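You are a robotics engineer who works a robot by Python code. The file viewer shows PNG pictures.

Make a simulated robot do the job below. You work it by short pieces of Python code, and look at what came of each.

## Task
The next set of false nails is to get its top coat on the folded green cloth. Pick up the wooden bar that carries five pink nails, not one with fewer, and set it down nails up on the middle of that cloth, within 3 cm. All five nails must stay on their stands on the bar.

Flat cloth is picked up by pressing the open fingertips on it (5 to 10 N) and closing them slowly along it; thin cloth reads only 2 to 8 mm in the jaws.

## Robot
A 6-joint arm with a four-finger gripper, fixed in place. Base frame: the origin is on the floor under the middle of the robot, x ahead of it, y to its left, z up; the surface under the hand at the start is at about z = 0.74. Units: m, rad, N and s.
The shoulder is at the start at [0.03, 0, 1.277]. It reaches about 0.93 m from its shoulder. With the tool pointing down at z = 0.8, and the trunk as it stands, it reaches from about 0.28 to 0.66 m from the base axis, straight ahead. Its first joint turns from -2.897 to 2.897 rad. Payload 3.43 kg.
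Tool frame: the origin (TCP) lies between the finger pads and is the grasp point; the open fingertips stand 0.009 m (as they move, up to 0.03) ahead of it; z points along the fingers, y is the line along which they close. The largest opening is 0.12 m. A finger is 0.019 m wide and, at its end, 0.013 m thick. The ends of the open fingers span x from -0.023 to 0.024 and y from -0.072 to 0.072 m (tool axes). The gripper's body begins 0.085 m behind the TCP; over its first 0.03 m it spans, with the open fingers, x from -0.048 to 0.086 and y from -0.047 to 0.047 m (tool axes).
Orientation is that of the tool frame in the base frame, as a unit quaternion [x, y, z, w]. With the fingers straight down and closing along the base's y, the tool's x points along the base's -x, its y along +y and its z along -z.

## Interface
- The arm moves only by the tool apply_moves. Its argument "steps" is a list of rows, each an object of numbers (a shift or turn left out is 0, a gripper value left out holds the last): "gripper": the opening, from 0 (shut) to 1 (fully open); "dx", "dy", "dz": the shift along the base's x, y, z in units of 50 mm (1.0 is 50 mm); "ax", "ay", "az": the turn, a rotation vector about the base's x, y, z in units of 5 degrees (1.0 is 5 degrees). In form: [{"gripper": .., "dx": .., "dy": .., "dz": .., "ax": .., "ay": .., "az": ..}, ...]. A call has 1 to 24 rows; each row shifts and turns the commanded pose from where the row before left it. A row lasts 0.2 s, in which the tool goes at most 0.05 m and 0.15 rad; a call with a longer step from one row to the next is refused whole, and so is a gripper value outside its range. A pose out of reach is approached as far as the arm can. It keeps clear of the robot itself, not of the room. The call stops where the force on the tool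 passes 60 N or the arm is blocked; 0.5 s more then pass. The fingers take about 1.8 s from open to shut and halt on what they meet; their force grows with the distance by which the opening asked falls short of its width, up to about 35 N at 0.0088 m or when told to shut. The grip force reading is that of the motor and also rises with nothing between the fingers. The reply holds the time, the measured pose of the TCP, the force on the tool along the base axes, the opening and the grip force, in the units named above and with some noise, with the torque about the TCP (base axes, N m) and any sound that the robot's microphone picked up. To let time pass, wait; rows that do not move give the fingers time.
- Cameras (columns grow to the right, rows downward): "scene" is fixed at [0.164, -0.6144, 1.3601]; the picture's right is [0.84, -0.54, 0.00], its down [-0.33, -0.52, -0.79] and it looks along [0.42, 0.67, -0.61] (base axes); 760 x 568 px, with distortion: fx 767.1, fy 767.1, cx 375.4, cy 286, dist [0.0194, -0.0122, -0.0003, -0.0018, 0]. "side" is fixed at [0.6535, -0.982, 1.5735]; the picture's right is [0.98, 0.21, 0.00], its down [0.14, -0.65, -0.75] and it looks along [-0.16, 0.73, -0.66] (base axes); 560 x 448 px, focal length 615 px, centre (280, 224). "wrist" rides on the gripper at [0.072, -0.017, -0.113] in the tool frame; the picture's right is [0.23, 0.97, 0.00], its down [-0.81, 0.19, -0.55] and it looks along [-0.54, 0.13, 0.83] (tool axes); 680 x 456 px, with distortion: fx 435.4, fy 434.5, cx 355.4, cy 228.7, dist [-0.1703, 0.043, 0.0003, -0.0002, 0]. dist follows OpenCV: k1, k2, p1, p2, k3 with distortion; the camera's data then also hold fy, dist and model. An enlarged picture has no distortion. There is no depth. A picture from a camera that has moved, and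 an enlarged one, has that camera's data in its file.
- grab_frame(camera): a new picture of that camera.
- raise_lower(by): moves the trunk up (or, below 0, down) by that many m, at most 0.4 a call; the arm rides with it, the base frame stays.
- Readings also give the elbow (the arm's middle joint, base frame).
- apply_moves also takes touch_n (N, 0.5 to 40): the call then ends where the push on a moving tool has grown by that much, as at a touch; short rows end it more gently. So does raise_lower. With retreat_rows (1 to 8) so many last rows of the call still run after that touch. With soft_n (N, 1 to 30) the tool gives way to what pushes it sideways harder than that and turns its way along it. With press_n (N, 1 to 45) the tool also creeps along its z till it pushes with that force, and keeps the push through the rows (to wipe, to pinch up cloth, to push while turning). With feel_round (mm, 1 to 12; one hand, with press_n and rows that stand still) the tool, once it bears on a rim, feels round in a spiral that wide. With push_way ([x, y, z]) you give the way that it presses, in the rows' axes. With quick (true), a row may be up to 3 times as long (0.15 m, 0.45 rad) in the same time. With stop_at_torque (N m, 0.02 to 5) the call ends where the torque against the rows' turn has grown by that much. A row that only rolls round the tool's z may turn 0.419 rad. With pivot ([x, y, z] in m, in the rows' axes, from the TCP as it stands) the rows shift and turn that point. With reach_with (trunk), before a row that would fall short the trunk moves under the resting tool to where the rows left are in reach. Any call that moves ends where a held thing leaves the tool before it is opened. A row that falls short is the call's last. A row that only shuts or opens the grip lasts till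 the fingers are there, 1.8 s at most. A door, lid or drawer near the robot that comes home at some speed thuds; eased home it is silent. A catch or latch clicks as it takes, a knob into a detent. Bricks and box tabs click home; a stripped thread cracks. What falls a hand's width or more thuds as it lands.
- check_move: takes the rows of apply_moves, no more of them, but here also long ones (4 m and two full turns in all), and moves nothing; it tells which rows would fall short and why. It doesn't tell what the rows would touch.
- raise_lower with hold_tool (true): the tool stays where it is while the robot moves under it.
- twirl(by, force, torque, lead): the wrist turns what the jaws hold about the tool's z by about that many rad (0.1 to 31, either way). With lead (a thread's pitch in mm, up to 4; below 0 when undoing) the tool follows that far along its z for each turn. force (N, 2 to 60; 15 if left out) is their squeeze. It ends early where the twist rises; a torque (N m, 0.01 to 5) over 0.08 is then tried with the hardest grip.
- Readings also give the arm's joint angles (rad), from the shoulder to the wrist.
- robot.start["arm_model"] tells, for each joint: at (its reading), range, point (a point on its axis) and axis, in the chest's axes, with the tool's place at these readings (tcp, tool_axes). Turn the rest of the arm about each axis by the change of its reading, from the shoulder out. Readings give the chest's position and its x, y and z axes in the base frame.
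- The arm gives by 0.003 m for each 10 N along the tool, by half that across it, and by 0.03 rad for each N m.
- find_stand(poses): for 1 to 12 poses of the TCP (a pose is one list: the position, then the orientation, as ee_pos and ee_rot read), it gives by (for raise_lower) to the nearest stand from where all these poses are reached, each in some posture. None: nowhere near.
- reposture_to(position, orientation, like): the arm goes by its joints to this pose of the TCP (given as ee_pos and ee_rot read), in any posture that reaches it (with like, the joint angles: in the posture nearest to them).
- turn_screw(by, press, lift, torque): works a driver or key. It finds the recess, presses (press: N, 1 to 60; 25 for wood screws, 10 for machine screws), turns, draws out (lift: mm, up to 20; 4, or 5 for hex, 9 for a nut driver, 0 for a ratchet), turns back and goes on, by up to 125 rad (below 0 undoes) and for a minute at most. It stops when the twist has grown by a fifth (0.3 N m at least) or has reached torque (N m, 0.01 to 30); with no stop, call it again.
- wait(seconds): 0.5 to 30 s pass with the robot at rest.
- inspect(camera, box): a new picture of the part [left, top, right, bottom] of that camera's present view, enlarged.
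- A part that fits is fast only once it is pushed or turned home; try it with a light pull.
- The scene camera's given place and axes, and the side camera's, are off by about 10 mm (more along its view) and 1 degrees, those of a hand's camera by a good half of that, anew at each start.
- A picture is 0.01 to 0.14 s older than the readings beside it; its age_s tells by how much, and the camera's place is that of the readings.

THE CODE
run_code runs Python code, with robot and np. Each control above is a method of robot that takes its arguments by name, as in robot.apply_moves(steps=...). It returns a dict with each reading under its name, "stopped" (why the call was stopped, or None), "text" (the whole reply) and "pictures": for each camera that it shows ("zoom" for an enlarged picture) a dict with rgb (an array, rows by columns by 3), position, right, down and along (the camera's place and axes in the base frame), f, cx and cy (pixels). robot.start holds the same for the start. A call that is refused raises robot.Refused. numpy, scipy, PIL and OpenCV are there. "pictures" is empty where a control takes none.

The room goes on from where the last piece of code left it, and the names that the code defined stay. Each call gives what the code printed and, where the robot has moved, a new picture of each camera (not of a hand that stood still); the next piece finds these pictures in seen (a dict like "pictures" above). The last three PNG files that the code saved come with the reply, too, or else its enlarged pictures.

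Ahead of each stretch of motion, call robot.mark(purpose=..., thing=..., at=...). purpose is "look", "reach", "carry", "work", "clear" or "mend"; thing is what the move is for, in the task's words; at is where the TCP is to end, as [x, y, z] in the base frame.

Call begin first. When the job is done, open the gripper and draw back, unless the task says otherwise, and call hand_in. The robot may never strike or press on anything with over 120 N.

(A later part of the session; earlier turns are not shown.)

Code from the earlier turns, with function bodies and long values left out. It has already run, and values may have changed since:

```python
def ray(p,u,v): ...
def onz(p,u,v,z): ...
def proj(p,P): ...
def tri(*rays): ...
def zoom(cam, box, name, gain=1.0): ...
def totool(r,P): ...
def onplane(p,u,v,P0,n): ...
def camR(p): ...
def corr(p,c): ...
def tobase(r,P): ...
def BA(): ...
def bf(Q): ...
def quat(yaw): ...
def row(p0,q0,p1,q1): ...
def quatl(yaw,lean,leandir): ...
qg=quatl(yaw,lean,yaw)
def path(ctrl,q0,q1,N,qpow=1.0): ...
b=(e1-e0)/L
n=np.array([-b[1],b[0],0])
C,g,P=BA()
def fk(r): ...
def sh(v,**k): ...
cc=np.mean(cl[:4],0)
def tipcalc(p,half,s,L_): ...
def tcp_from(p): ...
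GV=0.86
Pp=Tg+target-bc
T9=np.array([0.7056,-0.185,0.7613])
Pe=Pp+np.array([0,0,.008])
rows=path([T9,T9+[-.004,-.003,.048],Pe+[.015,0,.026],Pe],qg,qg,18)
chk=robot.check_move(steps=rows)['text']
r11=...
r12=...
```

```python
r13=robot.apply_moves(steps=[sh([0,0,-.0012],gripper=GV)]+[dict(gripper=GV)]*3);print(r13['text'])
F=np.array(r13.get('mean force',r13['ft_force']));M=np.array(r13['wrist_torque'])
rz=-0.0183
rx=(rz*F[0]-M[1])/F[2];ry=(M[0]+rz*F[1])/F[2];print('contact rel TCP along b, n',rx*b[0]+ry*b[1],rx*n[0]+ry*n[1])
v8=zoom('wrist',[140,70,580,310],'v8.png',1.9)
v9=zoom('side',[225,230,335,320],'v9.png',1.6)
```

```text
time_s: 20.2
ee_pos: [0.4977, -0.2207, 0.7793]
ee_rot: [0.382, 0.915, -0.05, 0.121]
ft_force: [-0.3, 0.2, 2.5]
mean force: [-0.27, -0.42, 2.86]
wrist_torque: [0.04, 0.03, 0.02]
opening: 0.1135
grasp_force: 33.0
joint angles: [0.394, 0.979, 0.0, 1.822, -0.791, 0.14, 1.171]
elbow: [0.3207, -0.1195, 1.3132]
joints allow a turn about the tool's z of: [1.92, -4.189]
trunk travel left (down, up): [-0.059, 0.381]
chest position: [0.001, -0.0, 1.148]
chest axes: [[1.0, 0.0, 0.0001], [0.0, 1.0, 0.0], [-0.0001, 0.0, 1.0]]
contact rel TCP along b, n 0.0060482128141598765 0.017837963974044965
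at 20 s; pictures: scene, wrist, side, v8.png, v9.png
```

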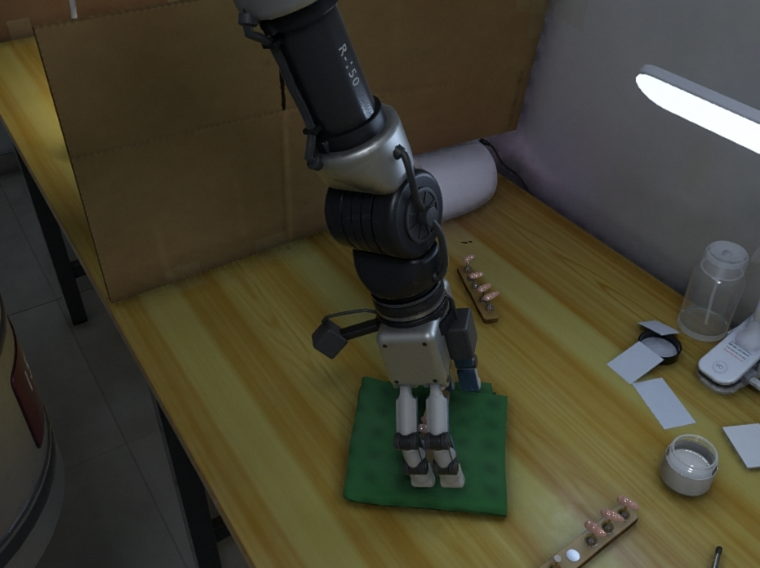

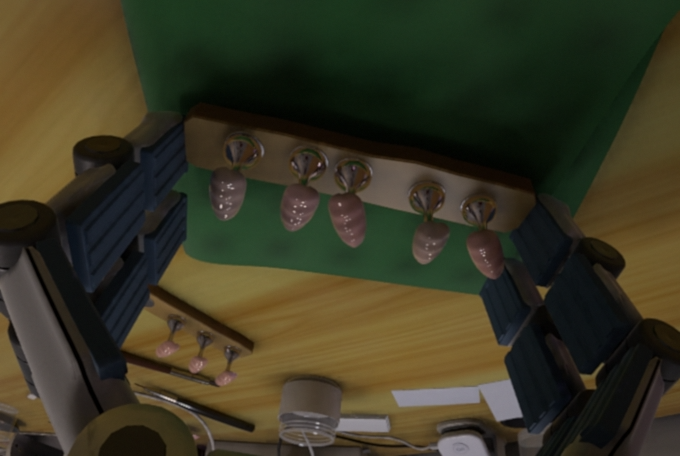

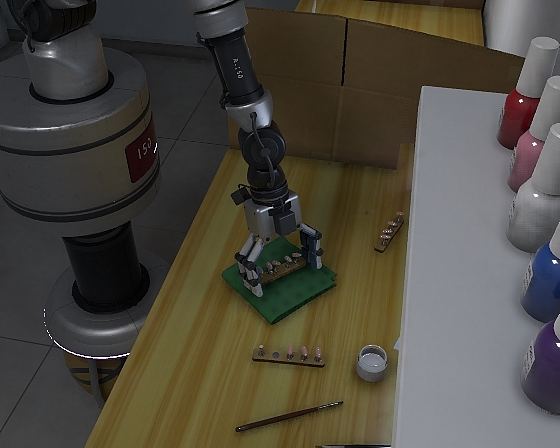

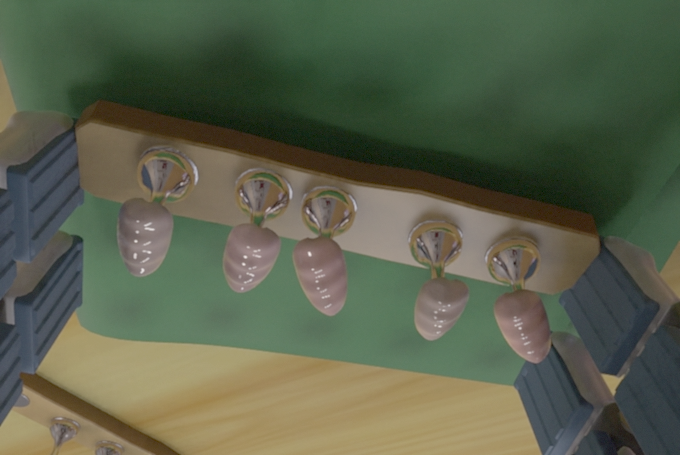

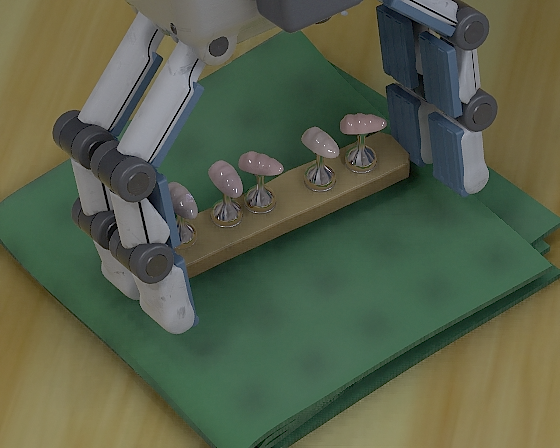

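```python
Tc=np.array(r13['ee_pos']);Te=Tc+np.array([-.012,.012,.125])
rows=path([Tc,Te],qg,qg,9)
for r in rows: r['gripper']=1.0
print(robot.check_move(steps=rows)['text'])
robot.mark(purpose='clear',thing='wooden bar with five pink nails',at=[float(v) for v in Te])
r14=robot.apply_moves(steps=[dict(gripper=1.0)]);print(r14['text'])
if r14['opening']>0.1185:
    r15=robot.apply_moves(steps=rows);print(r15['text'])
f1=zoom('scene',[330,360,530,530],'f1.png',1.4)
f2=zoom('side',[210,220,350,335],'f2.png',1.4)
f3=zoom('wrist',[190,0,490,200],'f3.png',1.6)
```

```text
every row is in reach
time_s: 21.0
ee_pos: [0.4987, -0.2217, 0.7776]
ee_rot: [0.382, 0.915, -0.05, 0.121]
ft_force: [0.2, -0.2, 0.6]
mean force: [0.28, 0.22, 1.16]
wrist_torque: [0.01, 0.01, 0.02]
opening: 0.12
grasp_force: 0.1
joint angles: [0.394, 0.983, 0.0, 1.819, -0.789, 0.14, 1.168]
elbow: [0.3203, -0.1215, 1.3108]
joints allow a turn about the tool's z of: [1.92, -4.189]
trunk travel left (down, up): [-0.059, 0.381]
chest position: [0.0012, -0.0, 1.148]
chest axes: [[1.0, 0.0, -0.0001], [0.0, 1.0, 0.0], [0.0001, 0.0, 1.0]]
time_s: 23.2
ee_pos: [0.4867, -0.2093, 0.9019]
ee_rot: [0.382, 0.915, -0.05, 0.121]
ft_force: [-1.5, -0.7, -0.2]
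wrist_torque: [-0.01, -0.01, -0.02]
opening: 0.12
grasp_force: 0.1
joint angles: [0.379, 0.656, 0.0, 1.953, -0.347, 0.307, 0.73]
elbow: [0.2602, -0.093, 1.4056]
joints allow a turn about the tool's z of: [2.269, -3.665]
trunk travel left (down, up): [-0.059, 0.381]
chest position: [0.0011, -0.0, 1.148]
chest axes: [[1.0, 0.0, 0.0], [0.0, 1.0, 0.0], [0.0, 0.0, 1.0]]
at 23 s; pictures: scene, wrist, side, f1.png, f2.png, f3.png
```

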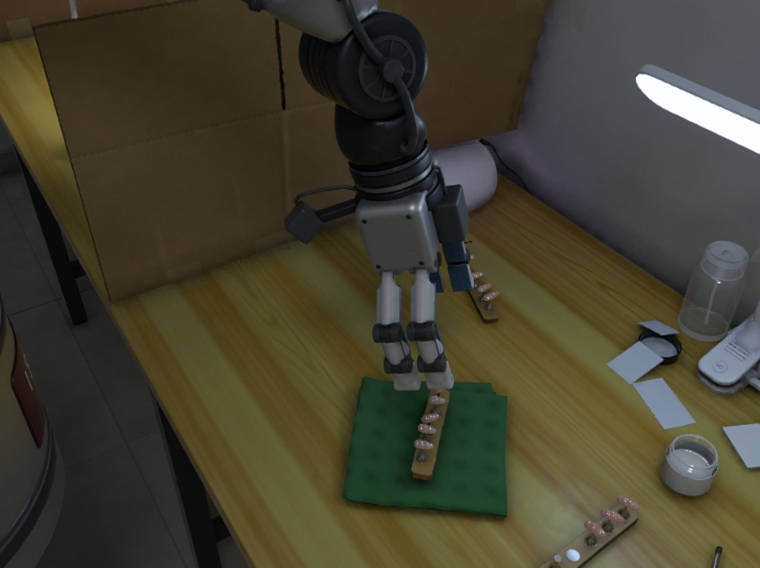

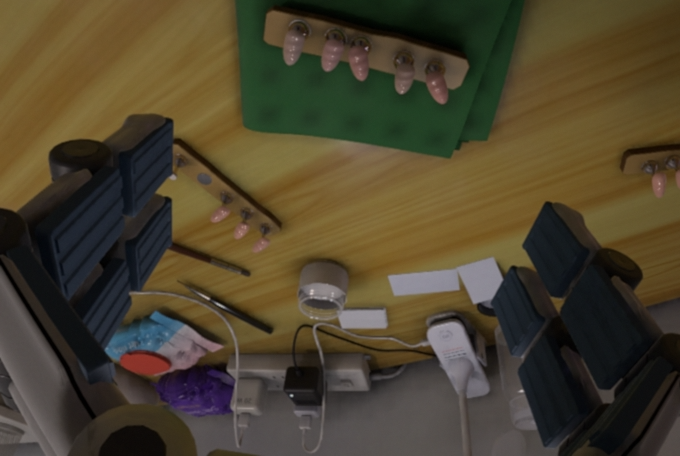

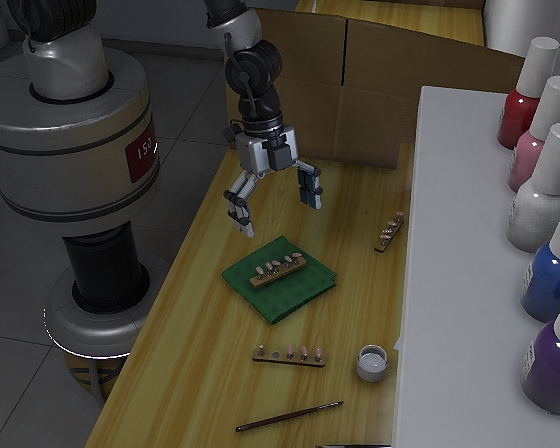

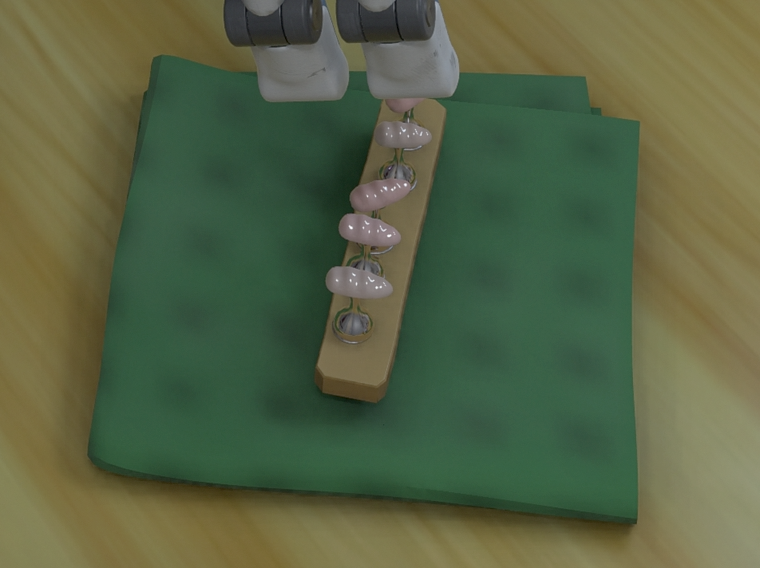

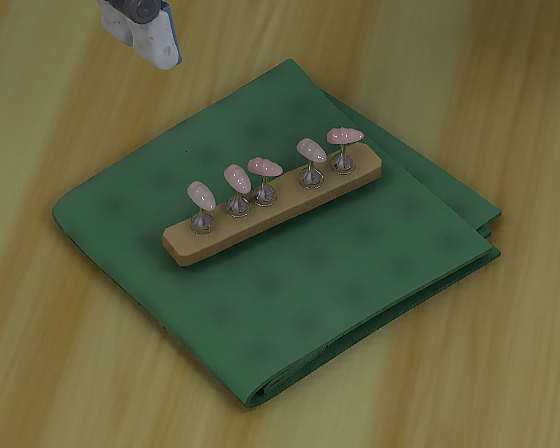

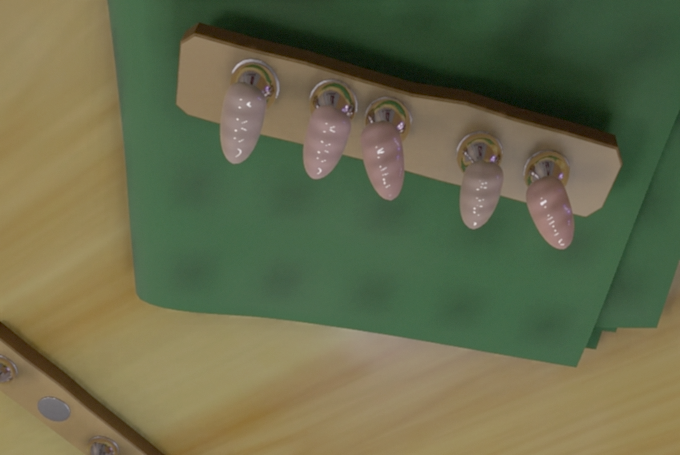

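```python
F1=corr(f1,C['s']);F2=corr(f2,C['d']);F3=corr(f3,C['w'])
A=tri(ray(F1,323,377),ray(F2,163,237),ray(F3,180,41));B=tri(ray(F1,379,386),ray(F2,181,256),ray(F3,176,104));Cc=tri(ray(F1,446,110),ray(F2,380,167),ray(F3,586,216))
print(A,B,Cc)
zt=np.mean([A[0][2],B[0][2],Cc[0][2]])
ctr=np.mean([onz(F3,*uv,zt) for uv in [(180,41),(176,104),(622,163),(602,207)]],0)
print(ctr,'off corners mean',np.linalg.norm(ctr[:2]-cc[:2]),'off outline centroid',np.linalg.norm(ctr[:2]-[0.4928,-0.2089]))
```

```text
(array([ 0.4442, -0.2455,  0.7665]), [np.float64(0.0012076303792381091), np.float64(0.0009907013273019428), np.float64(0.0016990298567060903)]) (array([ 0.4552, -0.2563,  0.7671]), [np.float64(0.0012320830582722064), np.float64(0.0009359050325697337), np.float64(0.0020164609819787755)]) (array([ 0.5343, -0.1808,  0.7667]), [np.float64(0.000865744547759239), np.float64(0.0005090550359920069), np.float64(0.0013363079508228758)])
[ 0.4879 -0.2114  0.7668] off corners mean 0.0015850136505971071 off outline centroid 0.005508306774644556
at 23 s; pictures: none, as the robot has not moved
```

Request:
hand_in()

```text
Handed in.
```

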